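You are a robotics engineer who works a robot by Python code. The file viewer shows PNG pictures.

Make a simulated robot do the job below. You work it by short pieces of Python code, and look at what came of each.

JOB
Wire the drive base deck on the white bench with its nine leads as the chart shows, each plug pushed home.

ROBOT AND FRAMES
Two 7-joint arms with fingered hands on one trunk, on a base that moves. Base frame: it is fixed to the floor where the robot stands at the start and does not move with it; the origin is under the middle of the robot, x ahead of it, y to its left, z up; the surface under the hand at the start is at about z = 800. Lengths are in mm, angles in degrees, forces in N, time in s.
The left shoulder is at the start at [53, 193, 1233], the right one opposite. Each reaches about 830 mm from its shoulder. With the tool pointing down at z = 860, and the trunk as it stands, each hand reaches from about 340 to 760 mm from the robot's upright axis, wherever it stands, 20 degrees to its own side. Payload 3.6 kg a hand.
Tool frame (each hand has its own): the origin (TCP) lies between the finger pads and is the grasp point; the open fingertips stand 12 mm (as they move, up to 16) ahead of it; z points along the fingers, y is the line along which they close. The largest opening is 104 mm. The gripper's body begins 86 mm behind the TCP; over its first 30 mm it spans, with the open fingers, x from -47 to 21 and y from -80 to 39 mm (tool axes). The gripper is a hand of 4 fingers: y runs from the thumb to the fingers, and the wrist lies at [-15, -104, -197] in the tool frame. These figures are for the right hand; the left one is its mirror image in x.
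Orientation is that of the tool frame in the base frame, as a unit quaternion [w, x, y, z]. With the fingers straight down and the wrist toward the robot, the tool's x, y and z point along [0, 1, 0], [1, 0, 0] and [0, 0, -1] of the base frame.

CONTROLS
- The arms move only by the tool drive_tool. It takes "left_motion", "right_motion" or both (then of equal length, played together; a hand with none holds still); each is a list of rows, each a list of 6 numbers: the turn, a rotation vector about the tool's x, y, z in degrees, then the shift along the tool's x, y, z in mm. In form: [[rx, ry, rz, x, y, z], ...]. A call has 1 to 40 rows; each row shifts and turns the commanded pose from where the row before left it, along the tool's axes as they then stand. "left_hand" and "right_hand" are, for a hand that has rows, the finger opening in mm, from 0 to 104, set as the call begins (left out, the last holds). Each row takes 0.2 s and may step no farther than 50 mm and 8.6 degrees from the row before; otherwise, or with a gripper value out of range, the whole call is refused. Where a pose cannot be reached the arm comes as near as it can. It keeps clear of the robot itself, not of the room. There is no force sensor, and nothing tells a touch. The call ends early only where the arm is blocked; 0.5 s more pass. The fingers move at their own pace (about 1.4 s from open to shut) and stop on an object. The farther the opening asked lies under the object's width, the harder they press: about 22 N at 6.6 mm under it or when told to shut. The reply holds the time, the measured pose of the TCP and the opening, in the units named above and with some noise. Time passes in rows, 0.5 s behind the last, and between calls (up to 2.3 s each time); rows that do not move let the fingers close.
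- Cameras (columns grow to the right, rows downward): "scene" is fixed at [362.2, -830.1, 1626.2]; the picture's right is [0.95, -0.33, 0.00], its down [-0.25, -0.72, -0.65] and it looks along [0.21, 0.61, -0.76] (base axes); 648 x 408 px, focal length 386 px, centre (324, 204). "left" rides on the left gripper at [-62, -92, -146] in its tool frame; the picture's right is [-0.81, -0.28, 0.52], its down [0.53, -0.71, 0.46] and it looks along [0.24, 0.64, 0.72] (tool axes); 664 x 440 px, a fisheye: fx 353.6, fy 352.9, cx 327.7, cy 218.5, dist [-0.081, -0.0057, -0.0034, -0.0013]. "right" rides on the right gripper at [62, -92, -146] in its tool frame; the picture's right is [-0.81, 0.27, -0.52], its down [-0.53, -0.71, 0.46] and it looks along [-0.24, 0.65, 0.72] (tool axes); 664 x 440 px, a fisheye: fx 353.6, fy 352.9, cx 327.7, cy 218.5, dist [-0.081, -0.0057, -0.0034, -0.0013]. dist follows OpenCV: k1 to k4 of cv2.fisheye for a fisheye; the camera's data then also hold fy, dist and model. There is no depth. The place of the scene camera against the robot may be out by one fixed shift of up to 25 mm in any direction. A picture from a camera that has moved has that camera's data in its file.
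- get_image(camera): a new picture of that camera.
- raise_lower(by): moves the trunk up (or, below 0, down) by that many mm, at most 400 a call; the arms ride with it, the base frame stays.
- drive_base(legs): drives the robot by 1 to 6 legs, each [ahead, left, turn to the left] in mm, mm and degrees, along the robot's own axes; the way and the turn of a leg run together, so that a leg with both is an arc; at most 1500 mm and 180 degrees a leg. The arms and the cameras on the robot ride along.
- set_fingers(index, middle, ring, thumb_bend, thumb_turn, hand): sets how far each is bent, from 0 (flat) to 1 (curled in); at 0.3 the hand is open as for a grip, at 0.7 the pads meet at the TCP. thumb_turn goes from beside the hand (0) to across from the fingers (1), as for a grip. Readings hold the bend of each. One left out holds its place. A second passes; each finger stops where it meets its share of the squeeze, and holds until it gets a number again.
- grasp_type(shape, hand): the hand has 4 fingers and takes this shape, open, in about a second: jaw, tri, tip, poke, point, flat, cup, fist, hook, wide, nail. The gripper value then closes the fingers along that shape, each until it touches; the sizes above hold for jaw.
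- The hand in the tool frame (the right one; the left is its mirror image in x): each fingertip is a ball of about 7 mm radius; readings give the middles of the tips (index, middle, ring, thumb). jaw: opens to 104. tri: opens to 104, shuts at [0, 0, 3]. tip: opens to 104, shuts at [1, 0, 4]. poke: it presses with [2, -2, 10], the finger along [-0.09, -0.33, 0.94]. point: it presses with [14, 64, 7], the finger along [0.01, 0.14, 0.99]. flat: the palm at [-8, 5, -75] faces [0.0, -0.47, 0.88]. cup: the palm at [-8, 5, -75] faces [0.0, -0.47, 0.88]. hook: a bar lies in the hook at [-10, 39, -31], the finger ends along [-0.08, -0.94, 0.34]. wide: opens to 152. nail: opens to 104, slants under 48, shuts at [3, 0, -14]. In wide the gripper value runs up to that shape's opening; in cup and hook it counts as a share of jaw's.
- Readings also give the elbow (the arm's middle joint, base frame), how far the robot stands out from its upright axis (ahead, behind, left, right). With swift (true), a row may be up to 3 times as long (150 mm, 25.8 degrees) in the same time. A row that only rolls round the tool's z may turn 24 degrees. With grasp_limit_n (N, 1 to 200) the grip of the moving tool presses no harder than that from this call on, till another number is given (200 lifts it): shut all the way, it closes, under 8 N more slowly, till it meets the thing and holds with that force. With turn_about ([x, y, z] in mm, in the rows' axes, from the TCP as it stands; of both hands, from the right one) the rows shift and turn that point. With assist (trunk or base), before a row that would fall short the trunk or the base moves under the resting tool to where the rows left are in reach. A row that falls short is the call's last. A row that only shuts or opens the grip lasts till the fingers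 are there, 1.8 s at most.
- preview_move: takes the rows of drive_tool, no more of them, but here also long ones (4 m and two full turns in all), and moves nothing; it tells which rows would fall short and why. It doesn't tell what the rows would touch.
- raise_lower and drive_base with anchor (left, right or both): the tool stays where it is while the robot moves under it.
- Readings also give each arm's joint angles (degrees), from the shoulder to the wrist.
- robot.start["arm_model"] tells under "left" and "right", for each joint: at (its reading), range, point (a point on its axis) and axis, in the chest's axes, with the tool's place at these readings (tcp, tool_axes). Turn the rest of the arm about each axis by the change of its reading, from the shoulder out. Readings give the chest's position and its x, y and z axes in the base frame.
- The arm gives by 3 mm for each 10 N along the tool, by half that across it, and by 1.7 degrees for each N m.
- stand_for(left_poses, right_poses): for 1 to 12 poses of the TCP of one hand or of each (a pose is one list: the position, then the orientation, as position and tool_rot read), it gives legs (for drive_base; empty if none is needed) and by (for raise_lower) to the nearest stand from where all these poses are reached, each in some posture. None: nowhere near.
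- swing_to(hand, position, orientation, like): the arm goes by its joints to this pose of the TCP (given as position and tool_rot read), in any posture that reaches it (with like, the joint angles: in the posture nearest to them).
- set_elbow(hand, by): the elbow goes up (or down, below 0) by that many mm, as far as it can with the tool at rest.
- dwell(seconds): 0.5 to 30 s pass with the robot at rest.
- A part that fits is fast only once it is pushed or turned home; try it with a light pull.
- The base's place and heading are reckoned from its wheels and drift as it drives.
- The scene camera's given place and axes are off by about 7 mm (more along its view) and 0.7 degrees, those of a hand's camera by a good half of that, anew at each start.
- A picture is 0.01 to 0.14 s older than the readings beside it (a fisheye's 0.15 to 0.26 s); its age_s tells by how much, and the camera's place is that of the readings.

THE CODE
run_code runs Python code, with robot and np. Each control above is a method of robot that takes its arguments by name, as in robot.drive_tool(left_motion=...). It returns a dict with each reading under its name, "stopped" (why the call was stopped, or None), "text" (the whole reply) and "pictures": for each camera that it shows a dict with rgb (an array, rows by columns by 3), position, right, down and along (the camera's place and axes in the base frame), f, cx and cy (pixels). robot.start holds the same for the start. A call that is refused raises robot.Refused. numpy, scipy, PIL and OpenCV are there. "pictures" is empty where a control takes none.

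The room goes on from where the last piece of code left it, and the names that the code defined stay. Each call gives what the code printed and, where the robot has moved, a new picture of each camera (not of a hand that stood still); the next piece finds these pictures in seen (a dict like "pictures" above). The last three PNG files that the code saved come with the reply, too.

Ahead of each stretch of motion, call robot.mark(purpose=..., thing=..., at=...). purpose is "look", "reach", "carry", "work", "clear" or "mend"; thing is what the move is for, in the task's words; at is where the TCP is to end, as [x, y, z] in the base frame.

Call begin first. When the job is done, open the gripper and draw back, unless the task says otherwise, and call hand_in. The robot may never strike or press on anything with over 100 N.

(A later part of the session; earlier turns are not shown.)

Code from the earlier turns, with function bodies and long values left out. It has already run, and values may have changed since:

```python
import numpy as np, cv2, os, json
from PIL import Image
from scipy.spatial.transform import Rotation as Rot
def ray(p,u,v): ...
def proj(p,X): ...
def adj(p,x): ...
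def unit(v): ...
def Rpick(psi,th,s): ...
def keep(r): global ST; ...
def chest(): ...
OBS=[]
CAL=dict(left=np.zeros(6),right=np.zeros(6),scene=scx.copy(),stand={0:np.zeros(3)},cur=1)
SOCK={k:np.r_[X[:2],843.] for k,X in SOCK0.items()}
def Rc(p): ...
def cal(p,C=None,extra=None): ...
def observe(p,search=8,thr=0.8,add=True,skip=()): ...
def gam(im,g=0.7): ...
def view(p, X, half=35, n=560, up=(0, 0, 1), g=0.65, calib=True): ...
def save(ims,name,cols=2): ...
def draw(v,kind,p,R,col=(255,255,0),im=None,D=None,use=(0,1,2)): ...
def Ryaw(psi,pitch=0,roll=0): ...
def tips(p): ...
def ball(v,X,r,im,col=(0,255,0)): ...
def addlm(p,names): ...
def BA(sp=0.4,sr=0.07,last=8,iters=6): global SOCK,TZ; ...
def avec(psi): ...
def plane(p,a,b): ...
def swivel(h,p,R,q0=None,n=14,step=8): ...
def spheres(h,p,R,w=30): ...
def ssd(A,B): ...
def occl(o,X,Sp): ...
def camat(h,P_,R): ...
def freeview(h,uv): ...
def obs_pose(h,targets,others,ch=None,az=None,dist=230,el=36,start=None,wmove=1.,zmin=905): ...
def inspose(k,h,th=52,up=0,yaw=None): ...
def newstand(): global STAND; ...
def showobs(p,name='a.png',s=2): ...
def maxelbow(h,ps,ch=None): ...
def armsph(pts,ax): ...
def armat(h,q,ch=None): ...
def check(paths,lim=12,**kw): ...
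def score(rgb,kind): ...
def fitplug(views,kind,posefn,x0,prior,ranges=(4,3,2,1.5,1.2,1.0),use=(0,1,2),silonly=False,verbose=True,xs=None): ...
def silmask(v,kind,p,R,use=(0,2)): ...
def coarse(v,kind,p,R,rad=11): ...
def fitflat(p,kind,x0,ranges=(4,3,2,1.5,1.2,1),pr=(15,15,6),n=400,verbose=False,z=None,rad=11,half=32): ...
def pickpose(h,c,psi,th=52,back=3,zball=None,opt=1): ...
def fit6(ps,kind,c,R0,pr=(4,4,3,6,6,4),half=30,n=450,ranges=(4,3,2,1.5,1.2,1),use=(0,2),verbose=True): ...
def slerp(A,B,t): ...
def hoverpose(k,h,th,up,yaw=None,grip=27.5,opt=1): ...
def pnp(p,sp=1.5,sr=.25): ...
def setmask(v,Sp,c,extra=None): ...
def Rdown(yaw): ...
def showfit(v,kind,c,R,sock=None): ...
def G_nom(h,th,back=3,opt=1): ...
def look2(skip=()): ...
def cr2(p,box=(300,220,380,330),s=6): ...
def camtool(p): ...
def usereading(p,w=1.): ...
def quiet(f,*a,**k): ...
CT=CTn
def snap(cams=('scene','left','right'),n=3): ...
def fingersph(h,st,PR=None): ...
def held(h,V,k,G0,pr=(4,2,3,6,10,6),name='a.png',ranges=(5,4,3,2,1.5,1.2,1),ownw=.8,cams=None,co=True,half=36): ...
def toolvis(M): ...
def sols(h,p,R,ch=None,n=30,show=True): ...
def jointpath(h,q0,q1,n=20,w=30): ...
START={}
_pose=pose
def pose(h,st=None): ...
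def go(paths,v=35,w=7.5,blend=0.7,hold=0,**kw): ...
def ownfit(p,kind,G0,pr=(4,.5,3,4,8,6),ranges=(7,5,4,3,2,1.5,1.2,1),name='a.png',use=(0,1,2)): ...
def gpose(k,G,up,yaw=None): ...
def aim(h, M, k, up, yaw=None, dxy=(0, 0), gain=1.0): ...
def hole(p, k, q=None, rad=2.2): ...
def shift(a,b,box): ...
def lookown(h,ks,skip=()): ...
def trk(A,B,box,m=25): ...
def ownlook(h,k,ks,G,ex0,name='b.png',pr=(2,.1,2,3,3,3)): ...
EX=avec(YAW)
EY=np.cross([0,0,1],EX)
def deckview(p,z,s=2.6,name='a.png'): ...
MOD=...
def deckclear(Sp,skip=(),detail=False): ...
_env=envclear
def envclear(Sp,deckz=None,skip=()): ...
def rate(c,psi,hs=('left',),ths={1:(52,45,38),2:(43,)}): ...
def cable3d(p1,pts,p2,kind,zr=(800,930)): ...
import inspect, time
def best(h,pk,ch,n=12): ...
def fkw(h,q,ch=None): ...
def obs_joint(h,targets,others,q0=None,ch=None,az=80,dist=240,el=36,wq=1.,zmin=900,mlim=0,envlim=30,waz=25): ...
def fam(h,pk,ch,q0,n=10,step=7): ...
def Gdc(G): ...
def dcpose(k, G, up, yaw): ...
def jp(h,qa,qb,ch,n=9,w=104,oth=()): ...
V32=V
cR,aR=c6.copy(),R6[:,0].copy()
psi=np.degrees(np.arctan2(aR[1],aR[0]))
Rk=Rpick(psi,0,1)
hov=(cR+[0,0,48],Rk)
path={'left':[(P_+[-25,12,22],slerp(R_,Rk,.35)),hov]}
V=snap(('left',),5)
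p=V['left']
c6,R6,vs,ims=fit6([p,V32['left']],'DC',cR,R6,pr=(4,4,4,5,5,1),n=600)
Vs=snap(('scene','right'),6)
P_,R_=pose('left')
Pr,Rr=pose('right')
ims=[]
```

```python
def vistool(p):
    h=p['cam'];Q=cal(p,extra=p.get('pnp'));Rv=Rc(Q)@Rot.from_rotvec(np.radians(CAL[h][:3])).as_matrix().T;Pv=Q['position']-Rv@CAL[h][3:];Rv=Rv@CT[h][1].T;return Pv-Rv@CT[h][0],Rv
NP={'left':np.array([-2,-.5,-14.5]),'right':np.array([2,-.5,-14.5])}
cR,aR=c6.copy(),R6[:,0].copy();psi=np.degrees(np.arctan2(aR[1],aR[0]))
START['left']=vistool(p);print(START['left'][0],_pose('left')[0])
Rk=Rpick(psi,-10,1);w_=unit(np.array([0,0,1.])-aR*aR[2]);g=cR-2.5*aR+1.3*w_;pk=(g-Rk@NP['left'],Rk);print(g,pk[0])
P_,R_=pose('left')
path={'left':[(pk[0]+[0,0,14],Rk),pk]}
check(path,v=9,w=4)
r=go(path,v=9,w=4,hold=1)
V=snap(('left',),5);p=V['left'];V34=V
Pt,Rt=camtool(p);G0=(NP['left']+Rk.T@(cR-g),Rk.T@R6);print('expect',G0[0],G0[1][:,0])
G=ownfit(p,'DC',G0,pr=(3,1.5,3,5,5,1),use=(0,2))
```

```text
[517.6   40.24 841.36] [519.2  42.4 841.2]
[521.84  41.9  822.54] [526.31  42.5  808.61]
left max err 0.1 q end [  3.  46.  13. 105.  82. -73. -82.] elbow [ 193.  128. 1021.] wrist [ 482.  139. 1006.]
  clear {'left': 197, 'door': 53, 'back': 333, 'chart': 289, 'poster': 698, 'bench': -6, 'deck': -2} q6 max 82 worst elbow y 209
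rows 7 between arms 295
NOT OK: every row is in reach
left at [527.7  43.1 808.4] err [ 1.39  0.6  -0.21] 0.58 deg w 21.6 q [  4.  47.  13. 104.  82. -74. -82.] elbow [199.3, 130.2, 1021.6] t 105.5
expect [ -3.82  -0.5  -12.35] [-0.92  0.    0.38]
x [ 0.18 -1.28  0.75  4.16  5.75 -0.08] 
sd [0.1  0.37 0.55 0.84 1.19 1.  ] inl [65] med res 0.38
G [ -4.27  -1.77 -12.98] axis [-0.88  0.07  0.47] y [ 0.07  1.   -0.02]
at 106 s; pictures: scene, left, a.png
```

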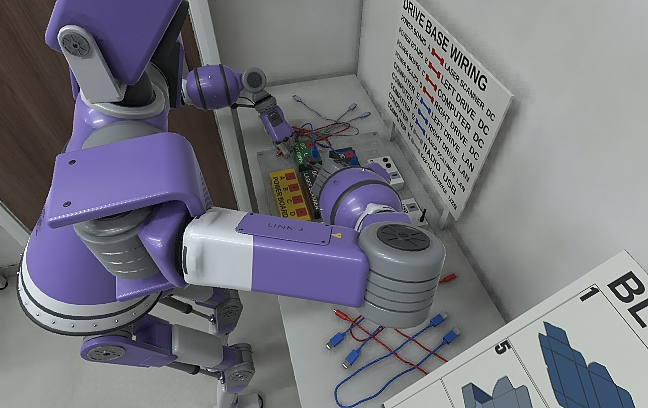

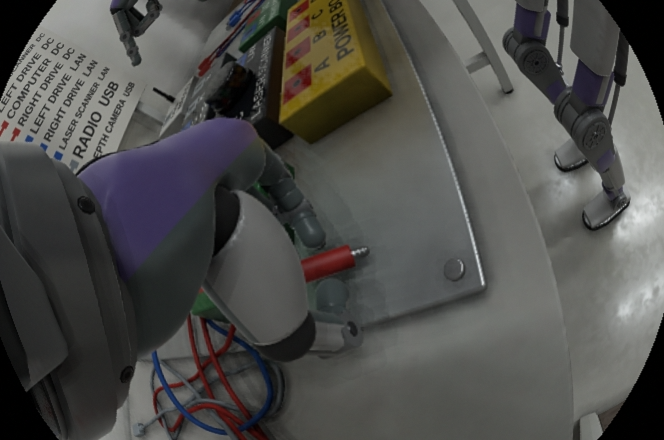

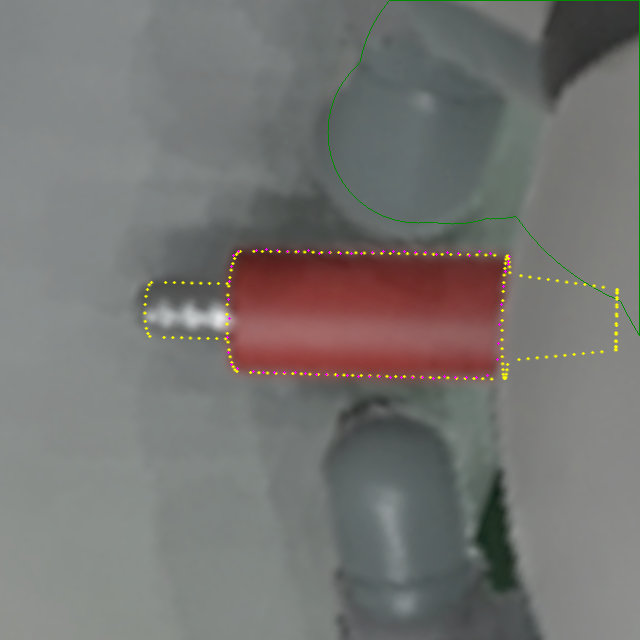

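```python
r=keep(robot.drive_tool(left_motion=[[0]*6],left_hand=0));print(ST['t'],ST['left_gripper_width'],ST['left_fingertips'],ST['left_bend'])
Va=snap(('left',),4);Ga=ownfit(Va['left'],'DC',G,pr=(3,1.5,3,5,8,1),use=(0,2),name='b.png')
P_,R_=pose('left');r=go({'left':[(P_+[0,0,20],R_)]},v=10,hold=0);print(ST['left_fingertips'],ST['left_bend'])
Vb=snap(('left',),4);Gb=ownfit(Vb['left'],'DC',Ga,pr=(3,1.5,3,5,8,1),use=(0,2))
```

```text
107.0 5.2 [[-3.8, 8.0, -14.1], [8.3, -5.4, -51.2], [24.6, -7.1, -60.4], [-2.8, -12.0, -14.9]] [0.75, 0.96, 0.98, 0.5, 1.0]
x [ 0.75  1.08 -2.18 -1.35 -2.39 -0.  ] 
sd [0.33 0.72 1.01 1.94 2.67 1.  ] inl [41] med res 0.30
G [ -3.83  -0.69 -10.73] axis [-0.9   0.05  0.43] y [ 0.05  1.   -0.  ]
left at [528.7  43.9 829.5] err [2.39 1.4  0.89] 0.58 deg w 4.4 q [  3.  48.  15. 107.  84. -75. -80.] elbow [197.8, 134.1, 1026.9] t 108.2
[[-3.8, 8.0, -14.1], [8.7, -2.5, -59.0], [25.5, -4.6, -65.2], [-2.8, -12.0, -14.9]] [0.75, 1.0, 1.0, 0.5, 1.0]
x [-0.08 -1.78  0.56 -0.74 -5.21 -0.06] 
sd [0.33 0.81 1.14 1.82 2.56 1.  ] inl [39] med res 0.34
G [ -4.08  -2.46 -11.26] axis [-0.94  0.04  0.35] y [0.04 1.   0.  ]
at 108 s; pictures: scene, left, b.png, a.png
```

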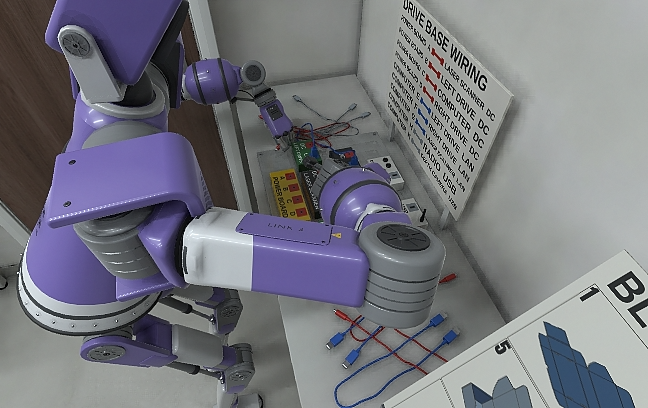

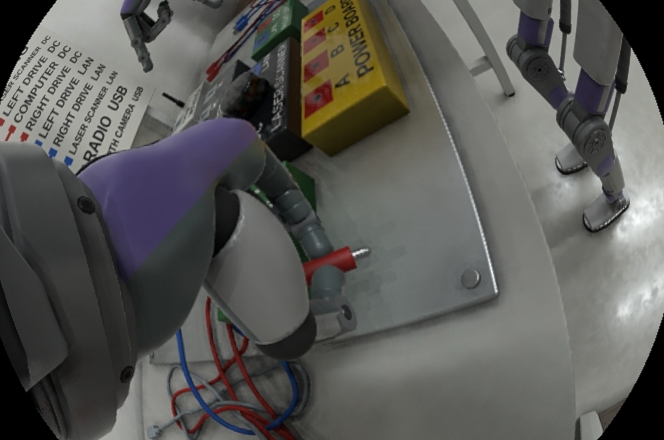

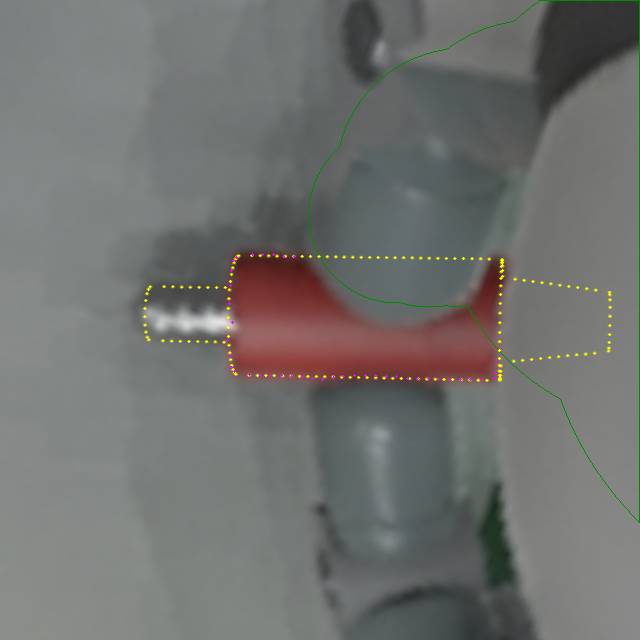

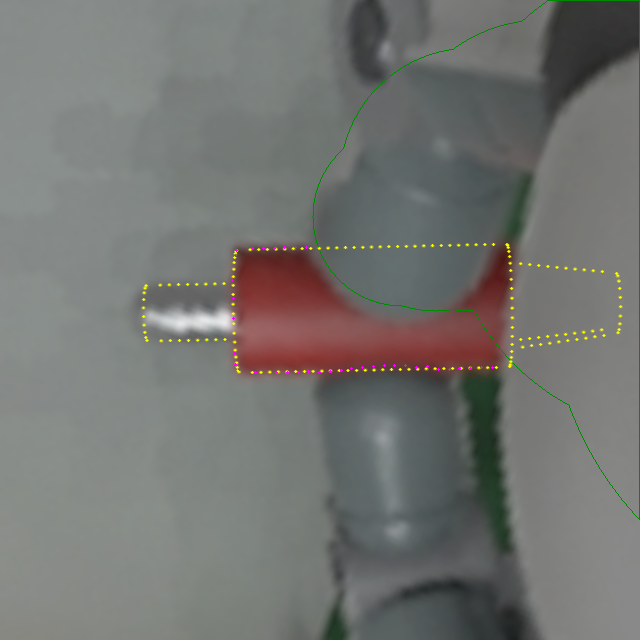

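```python
r=keep(robot.dwell(seconds=4));print(ST['t'],ST['left_gripper_width'],ST['left_fingertips'],ST['left_bend'])
Vc=snap(('left',),4)
cr_=lambda p:np.array(Image.fromarray(gam(p['rgb'],.6)[225:305,290:380]).resize((720,640),Image.BICUBIC))
save([cr_(Vb['left']),cr_(Vc['left'])],'b.png')
Gc=ownfit(Vc['left'],'DC',Gb,pr=(3,1.5,3,5,8,1),use=(0,2))
```

```text
112.4 4.4 [[-3.8, 8.0, -14.1], [8.7, -2.5, -59.0], [25.5, -4.6, -65.2], [-2.8, -12.0, -14.9]] [0.75, 1.0, 1.0, 0.5, 1.0]
x [-0.09 -0.66  0.9   0.1  -0.44 -0.03] 
sd [0.25 0.78 1.12 1.83 2.57 1.  ] inl [39] med res 0.29
G [ -4.35  -3.11 -12.14] axis [-0.94  0.04  0.34] y [0.04 1.   0.  ]
at 112 s; pictures: scene, b.png, a.png
```

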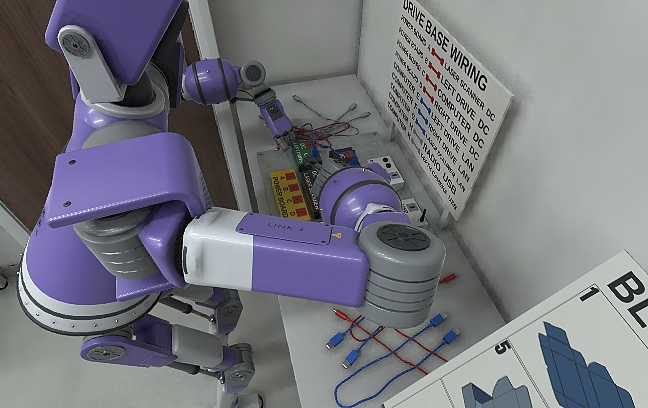

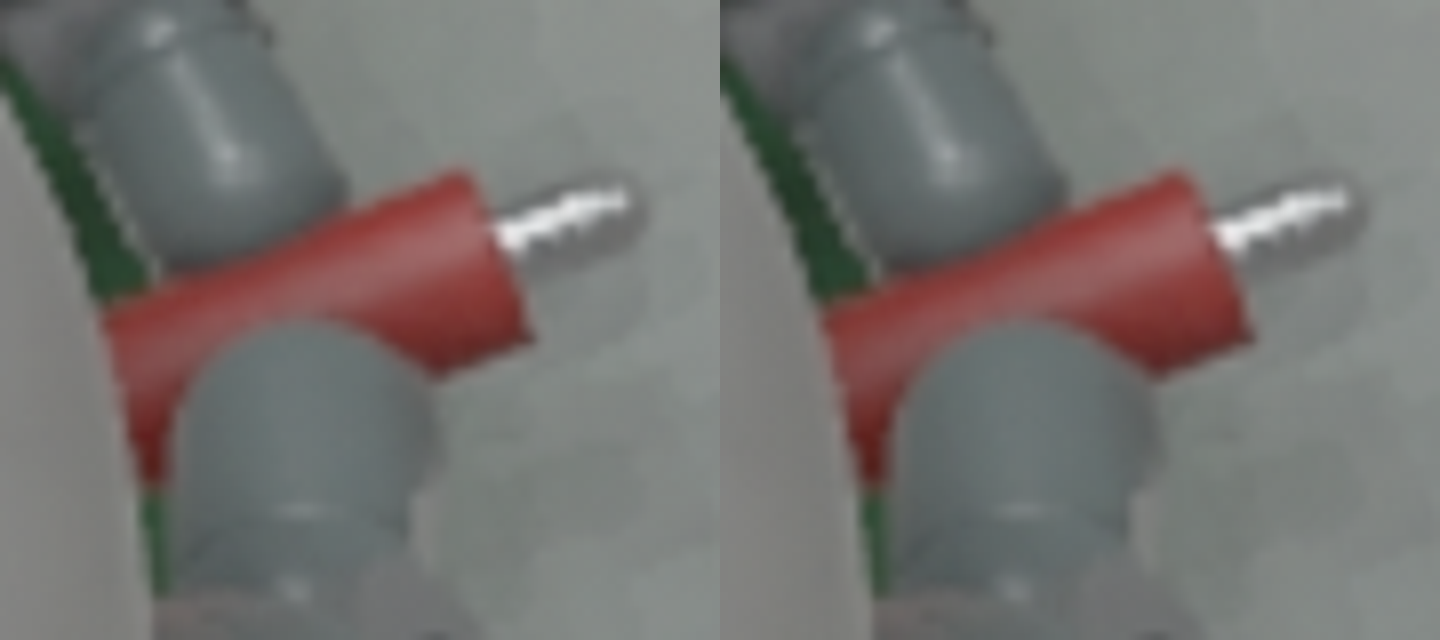

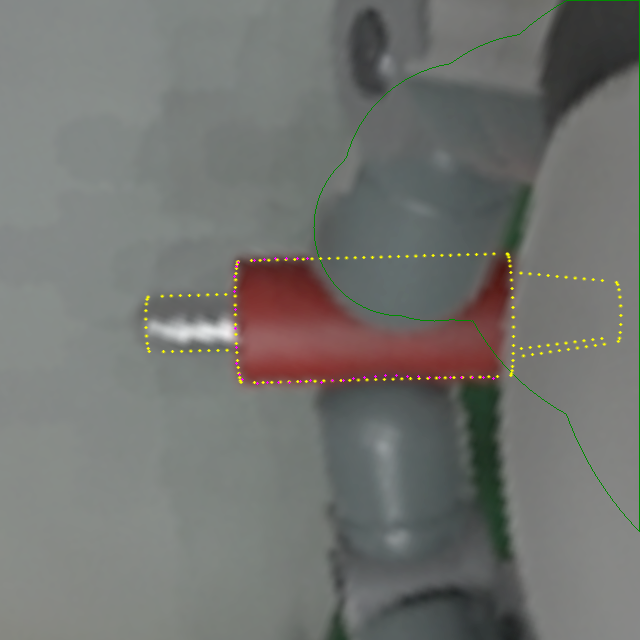

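```python
p=Vc['left'];Pt,Rt=camtool(p);pc=cal(p)
def toolpt(pc,Pt,Rt,u,v,x):
    o=Rt.T@(pc['position']-Pt);d=Rt.T@ray(pc,u,v);return o+d*(x-o[0])/d[0]
for nm,uv,x in (('thumbIP',(347,317),-9),('thumbball',(329,279),-2.8),('indexball',(319,246),-3.8),('indexDIP',(305,222),-3.8),('indexPIP',(283,190),-3.8)): print(nm,toolpt(pc,Pt,Rt,*uv,x).round(1))
_spheres_tip=spheres;_fingersph_tip=fingersph
def spheres(h,p,R,w=30,shape=None):
    shape=shape or ST[h+'_shape']
    if shape!='nail' or w>48: return _spheres_tip(h,p,R,w)
    o=w/2+7.5;S_=np.array([[2,-o,-14.5,8],[2,o,-14.5,8],[1,-o-19,-13,9],[0,-o*.5-36,-48,18],[3,o+15,-18,8.5],[4,o*.4+35,-38,10],[-10,18,-34,11],[-27,30,-35,8.5],[-26,6,-37,8.5],[-12,12,-80,35],[-12,-25,-102,36],[-15,-65,-145,46],[-15,-104,-197,55],[64,-97,-152,23]],float)
    if h=='left': S_[:,0]*=-1
    return np.c_[p+S_[:,:3]@R.T,S_[:,3]]
def fingersph(h,st,PR=None):
    if st[h+'_shape']!='nail': return _fingersph_tip(h,st,PR)
    P_,R=PR or pose(h,st);f=np.array(st[h+'_fingertips']);ix,th=f[0],f[3]
    L=np.array([np.r_[th+[0,1,0],7.8],np.r_[th+[0,-8,1],8],np.r_[th+[0,-18,2],9],np.r_[th+[0,-24,-14],11],np.r_[th+[0,-27,-30],15],np.r_[th+[0,-31,-48],18],np.r_[ix+[0,-1,0],7.5],np.r_[ix+[0,9,-2],7.5]])
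    return np.c_[P_+L[:,:3]@R.T,L[:,3]]
G=(np.array([-4.1,-2.2,-11.3]),Gb[1]);Gh=G
for yw in (-70,-85,-100):
    f=dcpose('LDDC',G,-8.5,yw);Sp=spheres('left',*f,5);print(yw,deckclear(Sp,detail=True),_env(Sp)['bench'],Sp[12].round(),best('left',f,chest()))
YW=-85
pre=dcpose('LDDC',G,12,YW);pre=(pre[0]+[-18,0,0],pre[1]);P_,R_=pose('left')
mid=(P_+[14,-4,42],slerp(R_,pre[1],.4))
path={'left':[mid,pre]};print(check(path,v=16,w=5))
```

```text
thumbIP [ -9.  -37.9 -23.3]
thumbball [ -2.8 -10.4 -12.8]
indexball [ -3.8   9.4 -13.4]
indexDIP [ -3.8  21.7 -20.9]
indexPIP [ -3.8  35.6 -35.4]
-70 (-10, 'LDLAN', 5) 24 [415.  58. 938.  55.] m30 [-9, 49, -2, 114, -8, -2, -29] elb[154, 134, 1040] clr60
-85 (0, 'LDLAN', 5) 24 [431. 106. 938.  55.] m38 [-2, 70, -19, 106, 30, 17, -58] elb[212, 187, 1111] clr55
-100 (6, 'LDLAN', 4) 24 [458. 149. 938.  55.] m48 [1, 63, -10, 96, -24, 35, -12] elb[209, 175, 1085] clr43
left max err 0.1 q end [  -4.   23.   25.  112.   93.  -50. -148.] elbow [133.  32. 965.] wrist [412. 107. 959.]
  clear {'left': 207, 'door': 59, 'back': 304, 'chart': 261, 'poster': 668, 'bench': 32, 'deck': 12} q6 max 74 worst elbow y 212
rows 15 between arms 266
True
at 112 s; pictures: scene
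```

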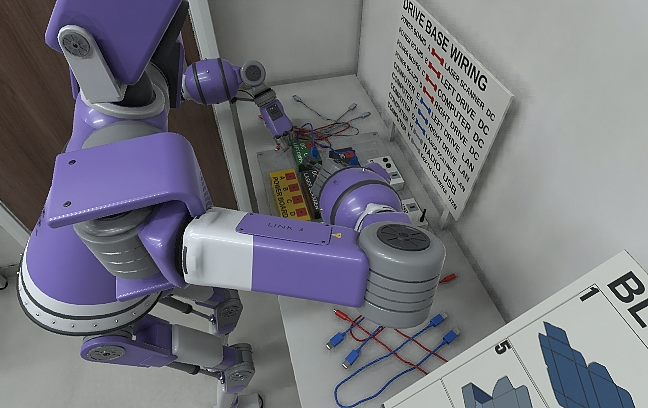

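```python
YW=-108
f=dcpose('LDDC',G,-8.5,YW);Sp=spheres('left',*f,20);print(deckclear(Sp,detail=True),Sp[13].round())
pre=dcpose('LDDC',G,12,YW);pre=(pre[0]+[-12,2,0],pre[1])
mid=(P_+[14,-4,42],slerp(R_,pre[1],.4))
path={'left':[mid,pre]}
if check(path,v=16,w=5):
    robot.mark(purpose='carry',thing='red lead plug to LEFT DRIVE DC',at=pre[0].round().tolist())
    r=go(path,v=16,w=5,hold=2);print(ST['left_fingertips'])
```

```text
(4, 'LDLAN', 4) [490. 160. 848.  23.]
left max err 0.1 q end [   7.   31.   24.   95.  105.  -75. -161.] elbow [194.  70. 971.] wrist [465. 170. 959.]
  clear {'left': 196, 'door': 59, 'back': 290, 'chart': 246, 'poster': 675, 'bench': 32, 'deck': 18} q6 max 75 worst elbow y 212
rows 16 between arms 276
left at [606.5  19.9 873.1] err [1.99 1.12 1.08] 0.43 deg w 4.4 q [   8.   31.   24.   94.  105.  -76. -162.] elbow [197.7, 74.6, 971.9] t 116.1
[[-3.8, 8.0, -14.1], [8.7, -2.5, -59.0], [25.5, -4.6, -65.2], [-2.8, -12.0, -14.9]]
at 116 s; pictures: scene, left
```

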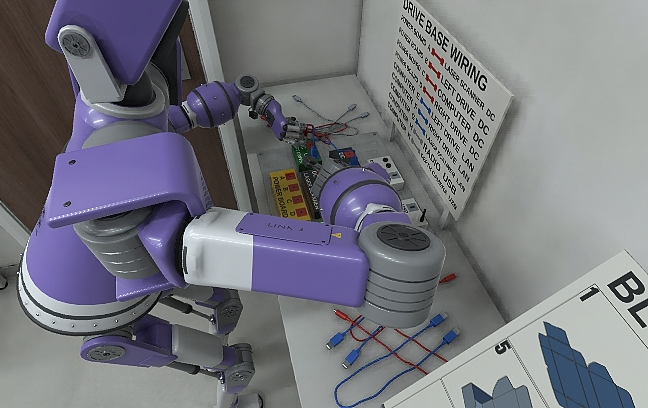

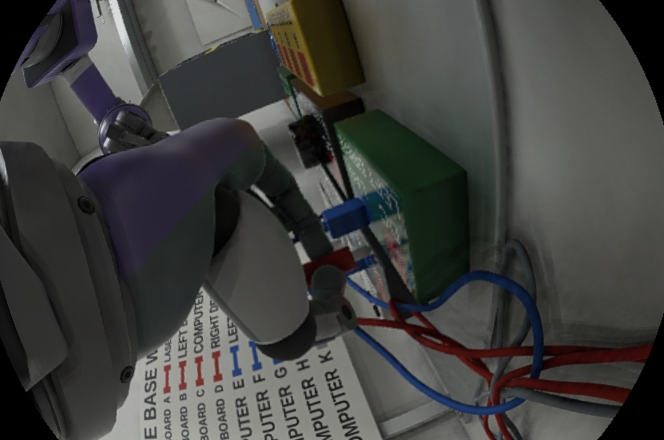

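```python
V=snap(('left','right'),6);V35=V
observe(V['right'],5,add=False);V['left']['obs']={};print(list(V['right']['obs']))
M=held('left',V,'LDDC',Gh,pr=(2,1,2,4,6,1),co=False,half=30)
Image.fromarray(gam(V['left']['rgb'],.6)[190:310,300:440]).resize((1120,960),Image.BICUBIC).save('b.png')
Image.fromarray(gam(V['left']['rgb'],.7)[0:200,0:400]).resize((1200,600),Image.BICUBIC).save('c.png')
```

```text
['B', 'C', 'D', 'LSDC', 'LSLAN', 'CDC', 'F', 'G', 'H', 'K', 'DEP']
right 11 pnp [-0.05 -0.04 -0.06 -0.2   1.41  0.31] rms 0.09
x [ 0.15 -1.85  1.98 -1.95 -3.84  0.06] 
sd [0.12 0.14 0.17 0.6  0.62 0.99] inl [36, 67] med res 0.44
tip-socket [-12.96   7.37  12.59] lean x,y deg [-3.01  2.95] yaw 75.5 | G [ -5.01  -4.01 -13.11] axis [-0.96  0.    0.29] vis-kin [-0.56  0.72 -0.37]
at 116 s; pictures: a.png, b.png, c.png
```

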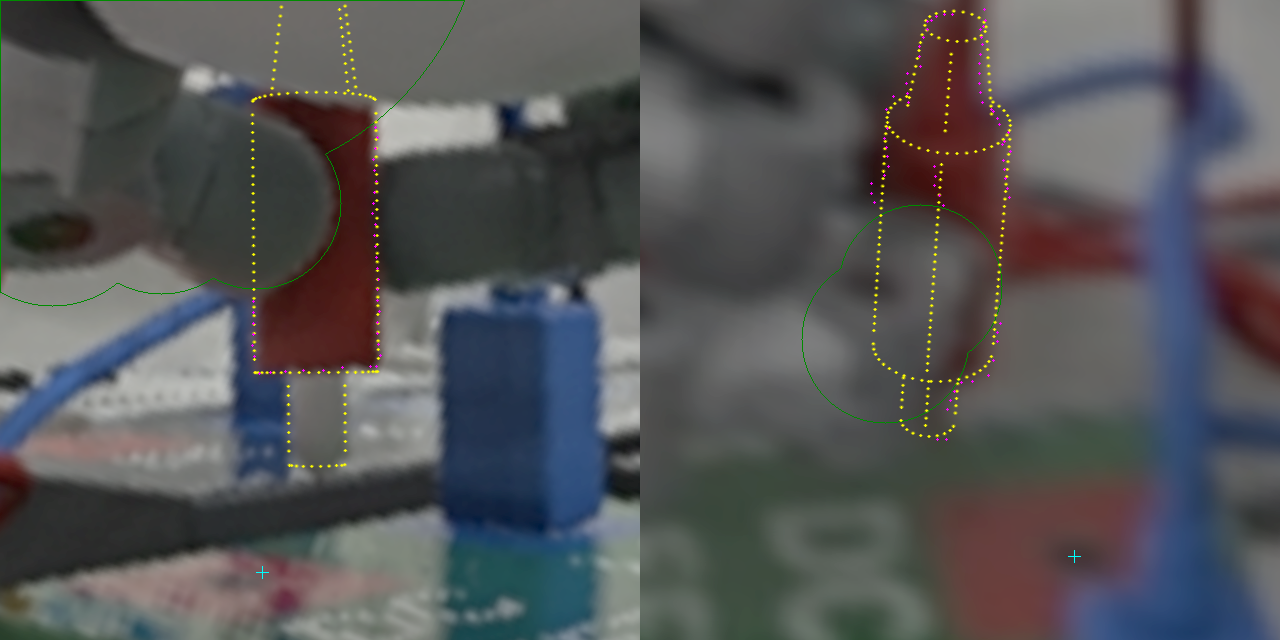

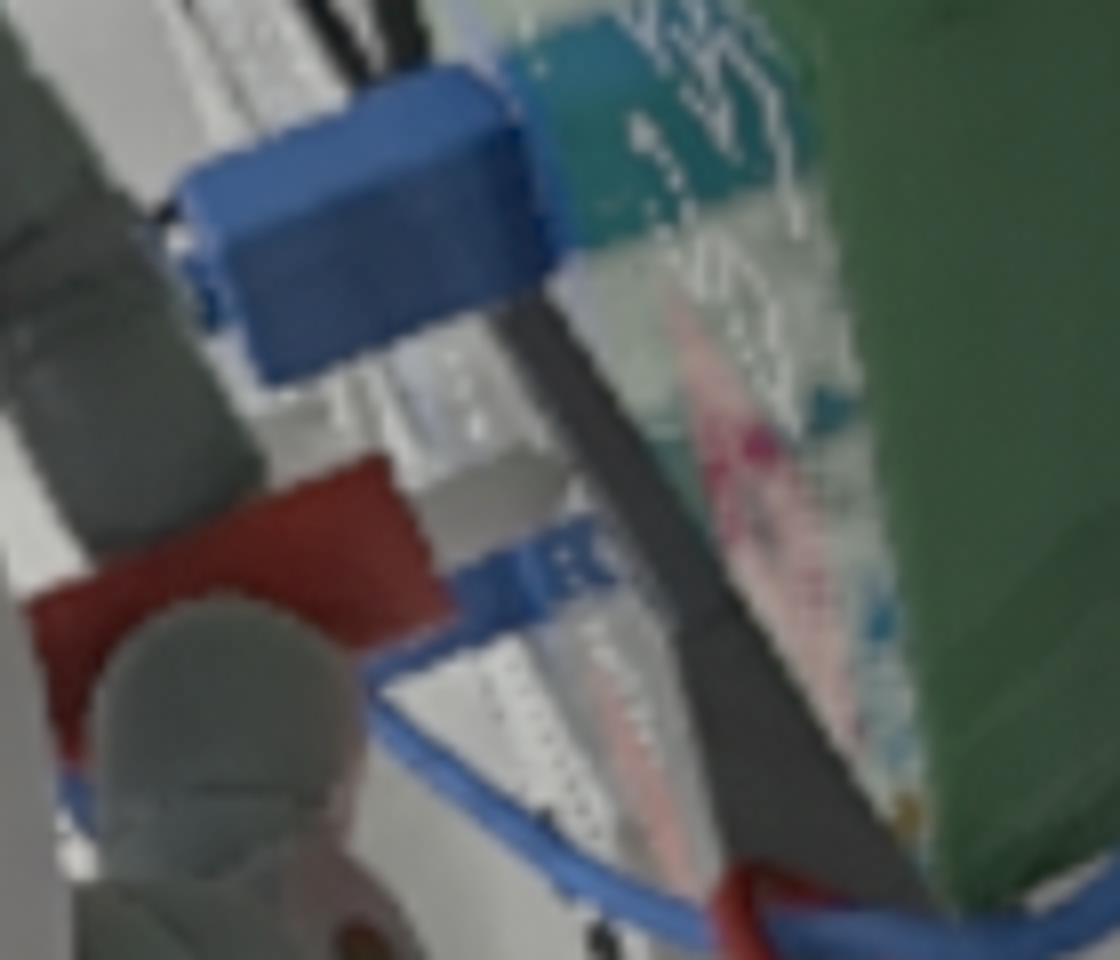

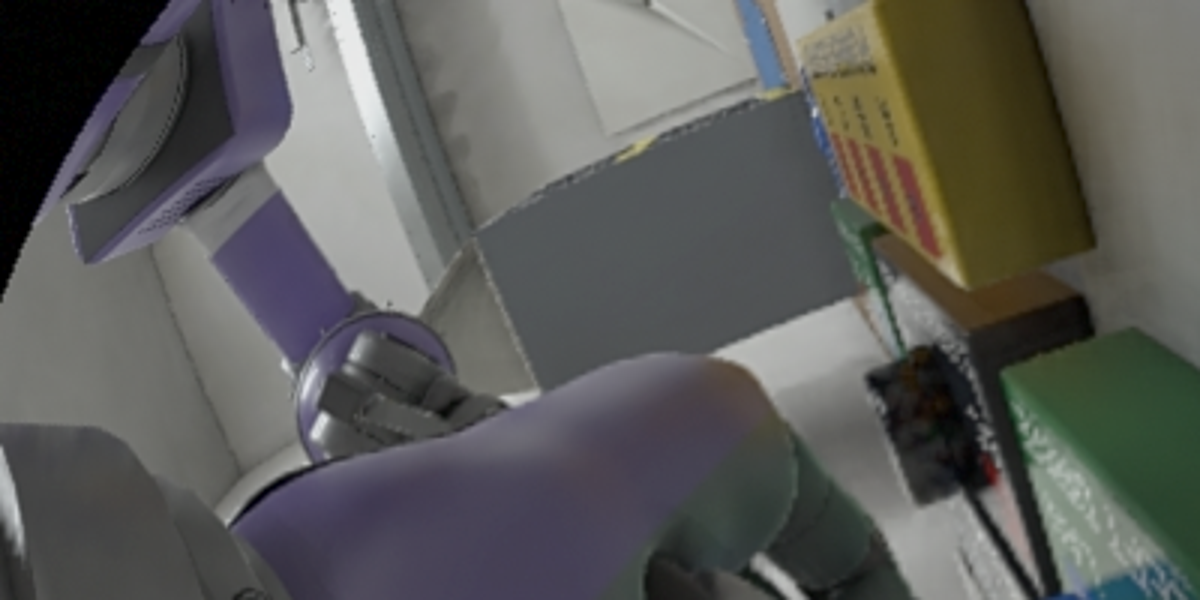

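```python
print(len(OBS),[(o['cam'],o['stand'],len(o['obs'])) for o in OBS])
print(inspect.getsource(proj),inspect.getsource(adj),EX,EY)
def D2W(u,v,z): return SOCK['E']+np.multiply.outer(u,EX)+np.multiply.outer(v,EY)+np.multiply.outer(z,[0,0,1.])
def boxedges(b,cam):
    u0,u1,v0,v1,z0,z1=b;c=cam-SOCK['E'];cu,cv,cz=c@EX,c@EY,c[2];E_=[]
    fu0,fu1,fv0,fv1,ft=cu<u0,cu>u1,cv<v0,cv>v1,cz>z1
    for uu,f in((u0,fu0),(u1,fu1)):
        if f or ft: E_.append(((uu,v0,z1),(uu,v1,z1)))
        if f: E_.append(((uu,v0,z0),(uu,v1,z0)))
    for vv,f in((v0,fv0),(v1,fv1)):
        if f or ft: E_.append(((u0,vv,z1),(u1,vv,z1)))
        if f: E_.append(((u0,vv,z0),(u1,vv,z0)))
    for uu,f in((u0,fu0),(u1,fu1)):
        for vv,g in((v0,fv0),(v1,fv1)):
            if f or g: E_.append(((uu,vv,z0),(uu,vv,z1)))
    return np.array(E_,float)
BOX=np.array([list(m)+[-31,0] for m in MOD],float)
def drawmodel(p,q,s=2,boxes=None):
    im=np.array(Image.fromarray(gam(p['rgb'],.7)).resize((p['rgb'].shape[1]*s,p['rgb'].shape[0]*s),Image.LANCZOS))
    for b in (BOX if boxes is None else boxes):
        for a,c in boxedges(b,q['position']):
            t=np.linspace(0,1,max(4,int(np.linalg.norm(c-a)/4)))[:,None];X=a+(c-a)*t
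            for u in proj(q,D2W(*X.T)):
                if np.isfinite(u).all() and abs(u).max()<2000: cv2.circle(im,(int(round((u[0]+.5)*s-.5)),int(round((u[1]+.5)*s-.5))),1,(255,0,255),-1)
    return im
save([drawmodel(V32['left'],cal(V32['left'],extra=V32['left']['pnp']))],'a.png',1)
save([drawmodel(V35['right'],cal(V35['right'],extra=V35['right']['pnp']))],'b.png',1)
save([drawmodel(V35['left'],cal(V35['left']))],'c.png',1)
```

```text
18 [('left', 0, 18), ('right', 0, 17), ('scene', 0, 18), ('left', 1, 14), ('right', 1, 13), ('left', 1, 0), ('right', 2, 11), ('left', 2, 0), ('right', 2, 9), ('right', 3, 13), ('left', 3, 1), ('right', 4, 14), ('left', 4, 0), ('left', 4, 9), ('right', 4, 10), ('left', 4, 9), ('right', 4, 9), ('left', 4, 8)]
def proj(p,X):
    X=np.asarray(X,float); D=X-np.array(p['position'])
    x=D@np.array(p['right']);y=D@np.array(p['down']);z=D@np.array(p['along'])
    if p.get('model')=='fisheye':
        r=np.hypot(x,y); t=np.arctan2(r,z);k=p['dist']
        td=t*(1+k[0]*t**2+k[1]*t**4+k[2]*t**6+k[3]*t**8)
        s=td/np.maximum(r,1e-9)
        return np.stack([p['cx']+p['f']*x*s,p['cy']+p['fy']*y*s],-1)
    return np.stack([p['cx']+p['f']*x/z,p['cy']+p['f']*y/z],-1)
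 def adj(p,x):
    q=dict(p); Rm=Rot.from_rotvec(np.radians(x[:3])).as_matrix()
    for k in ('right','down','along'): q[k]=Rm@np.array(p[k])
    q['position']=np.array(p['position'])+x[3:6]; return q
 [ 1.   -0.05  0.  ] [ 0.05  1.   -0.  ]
at 116 s; pictures: a.png, b.png, c.png
```

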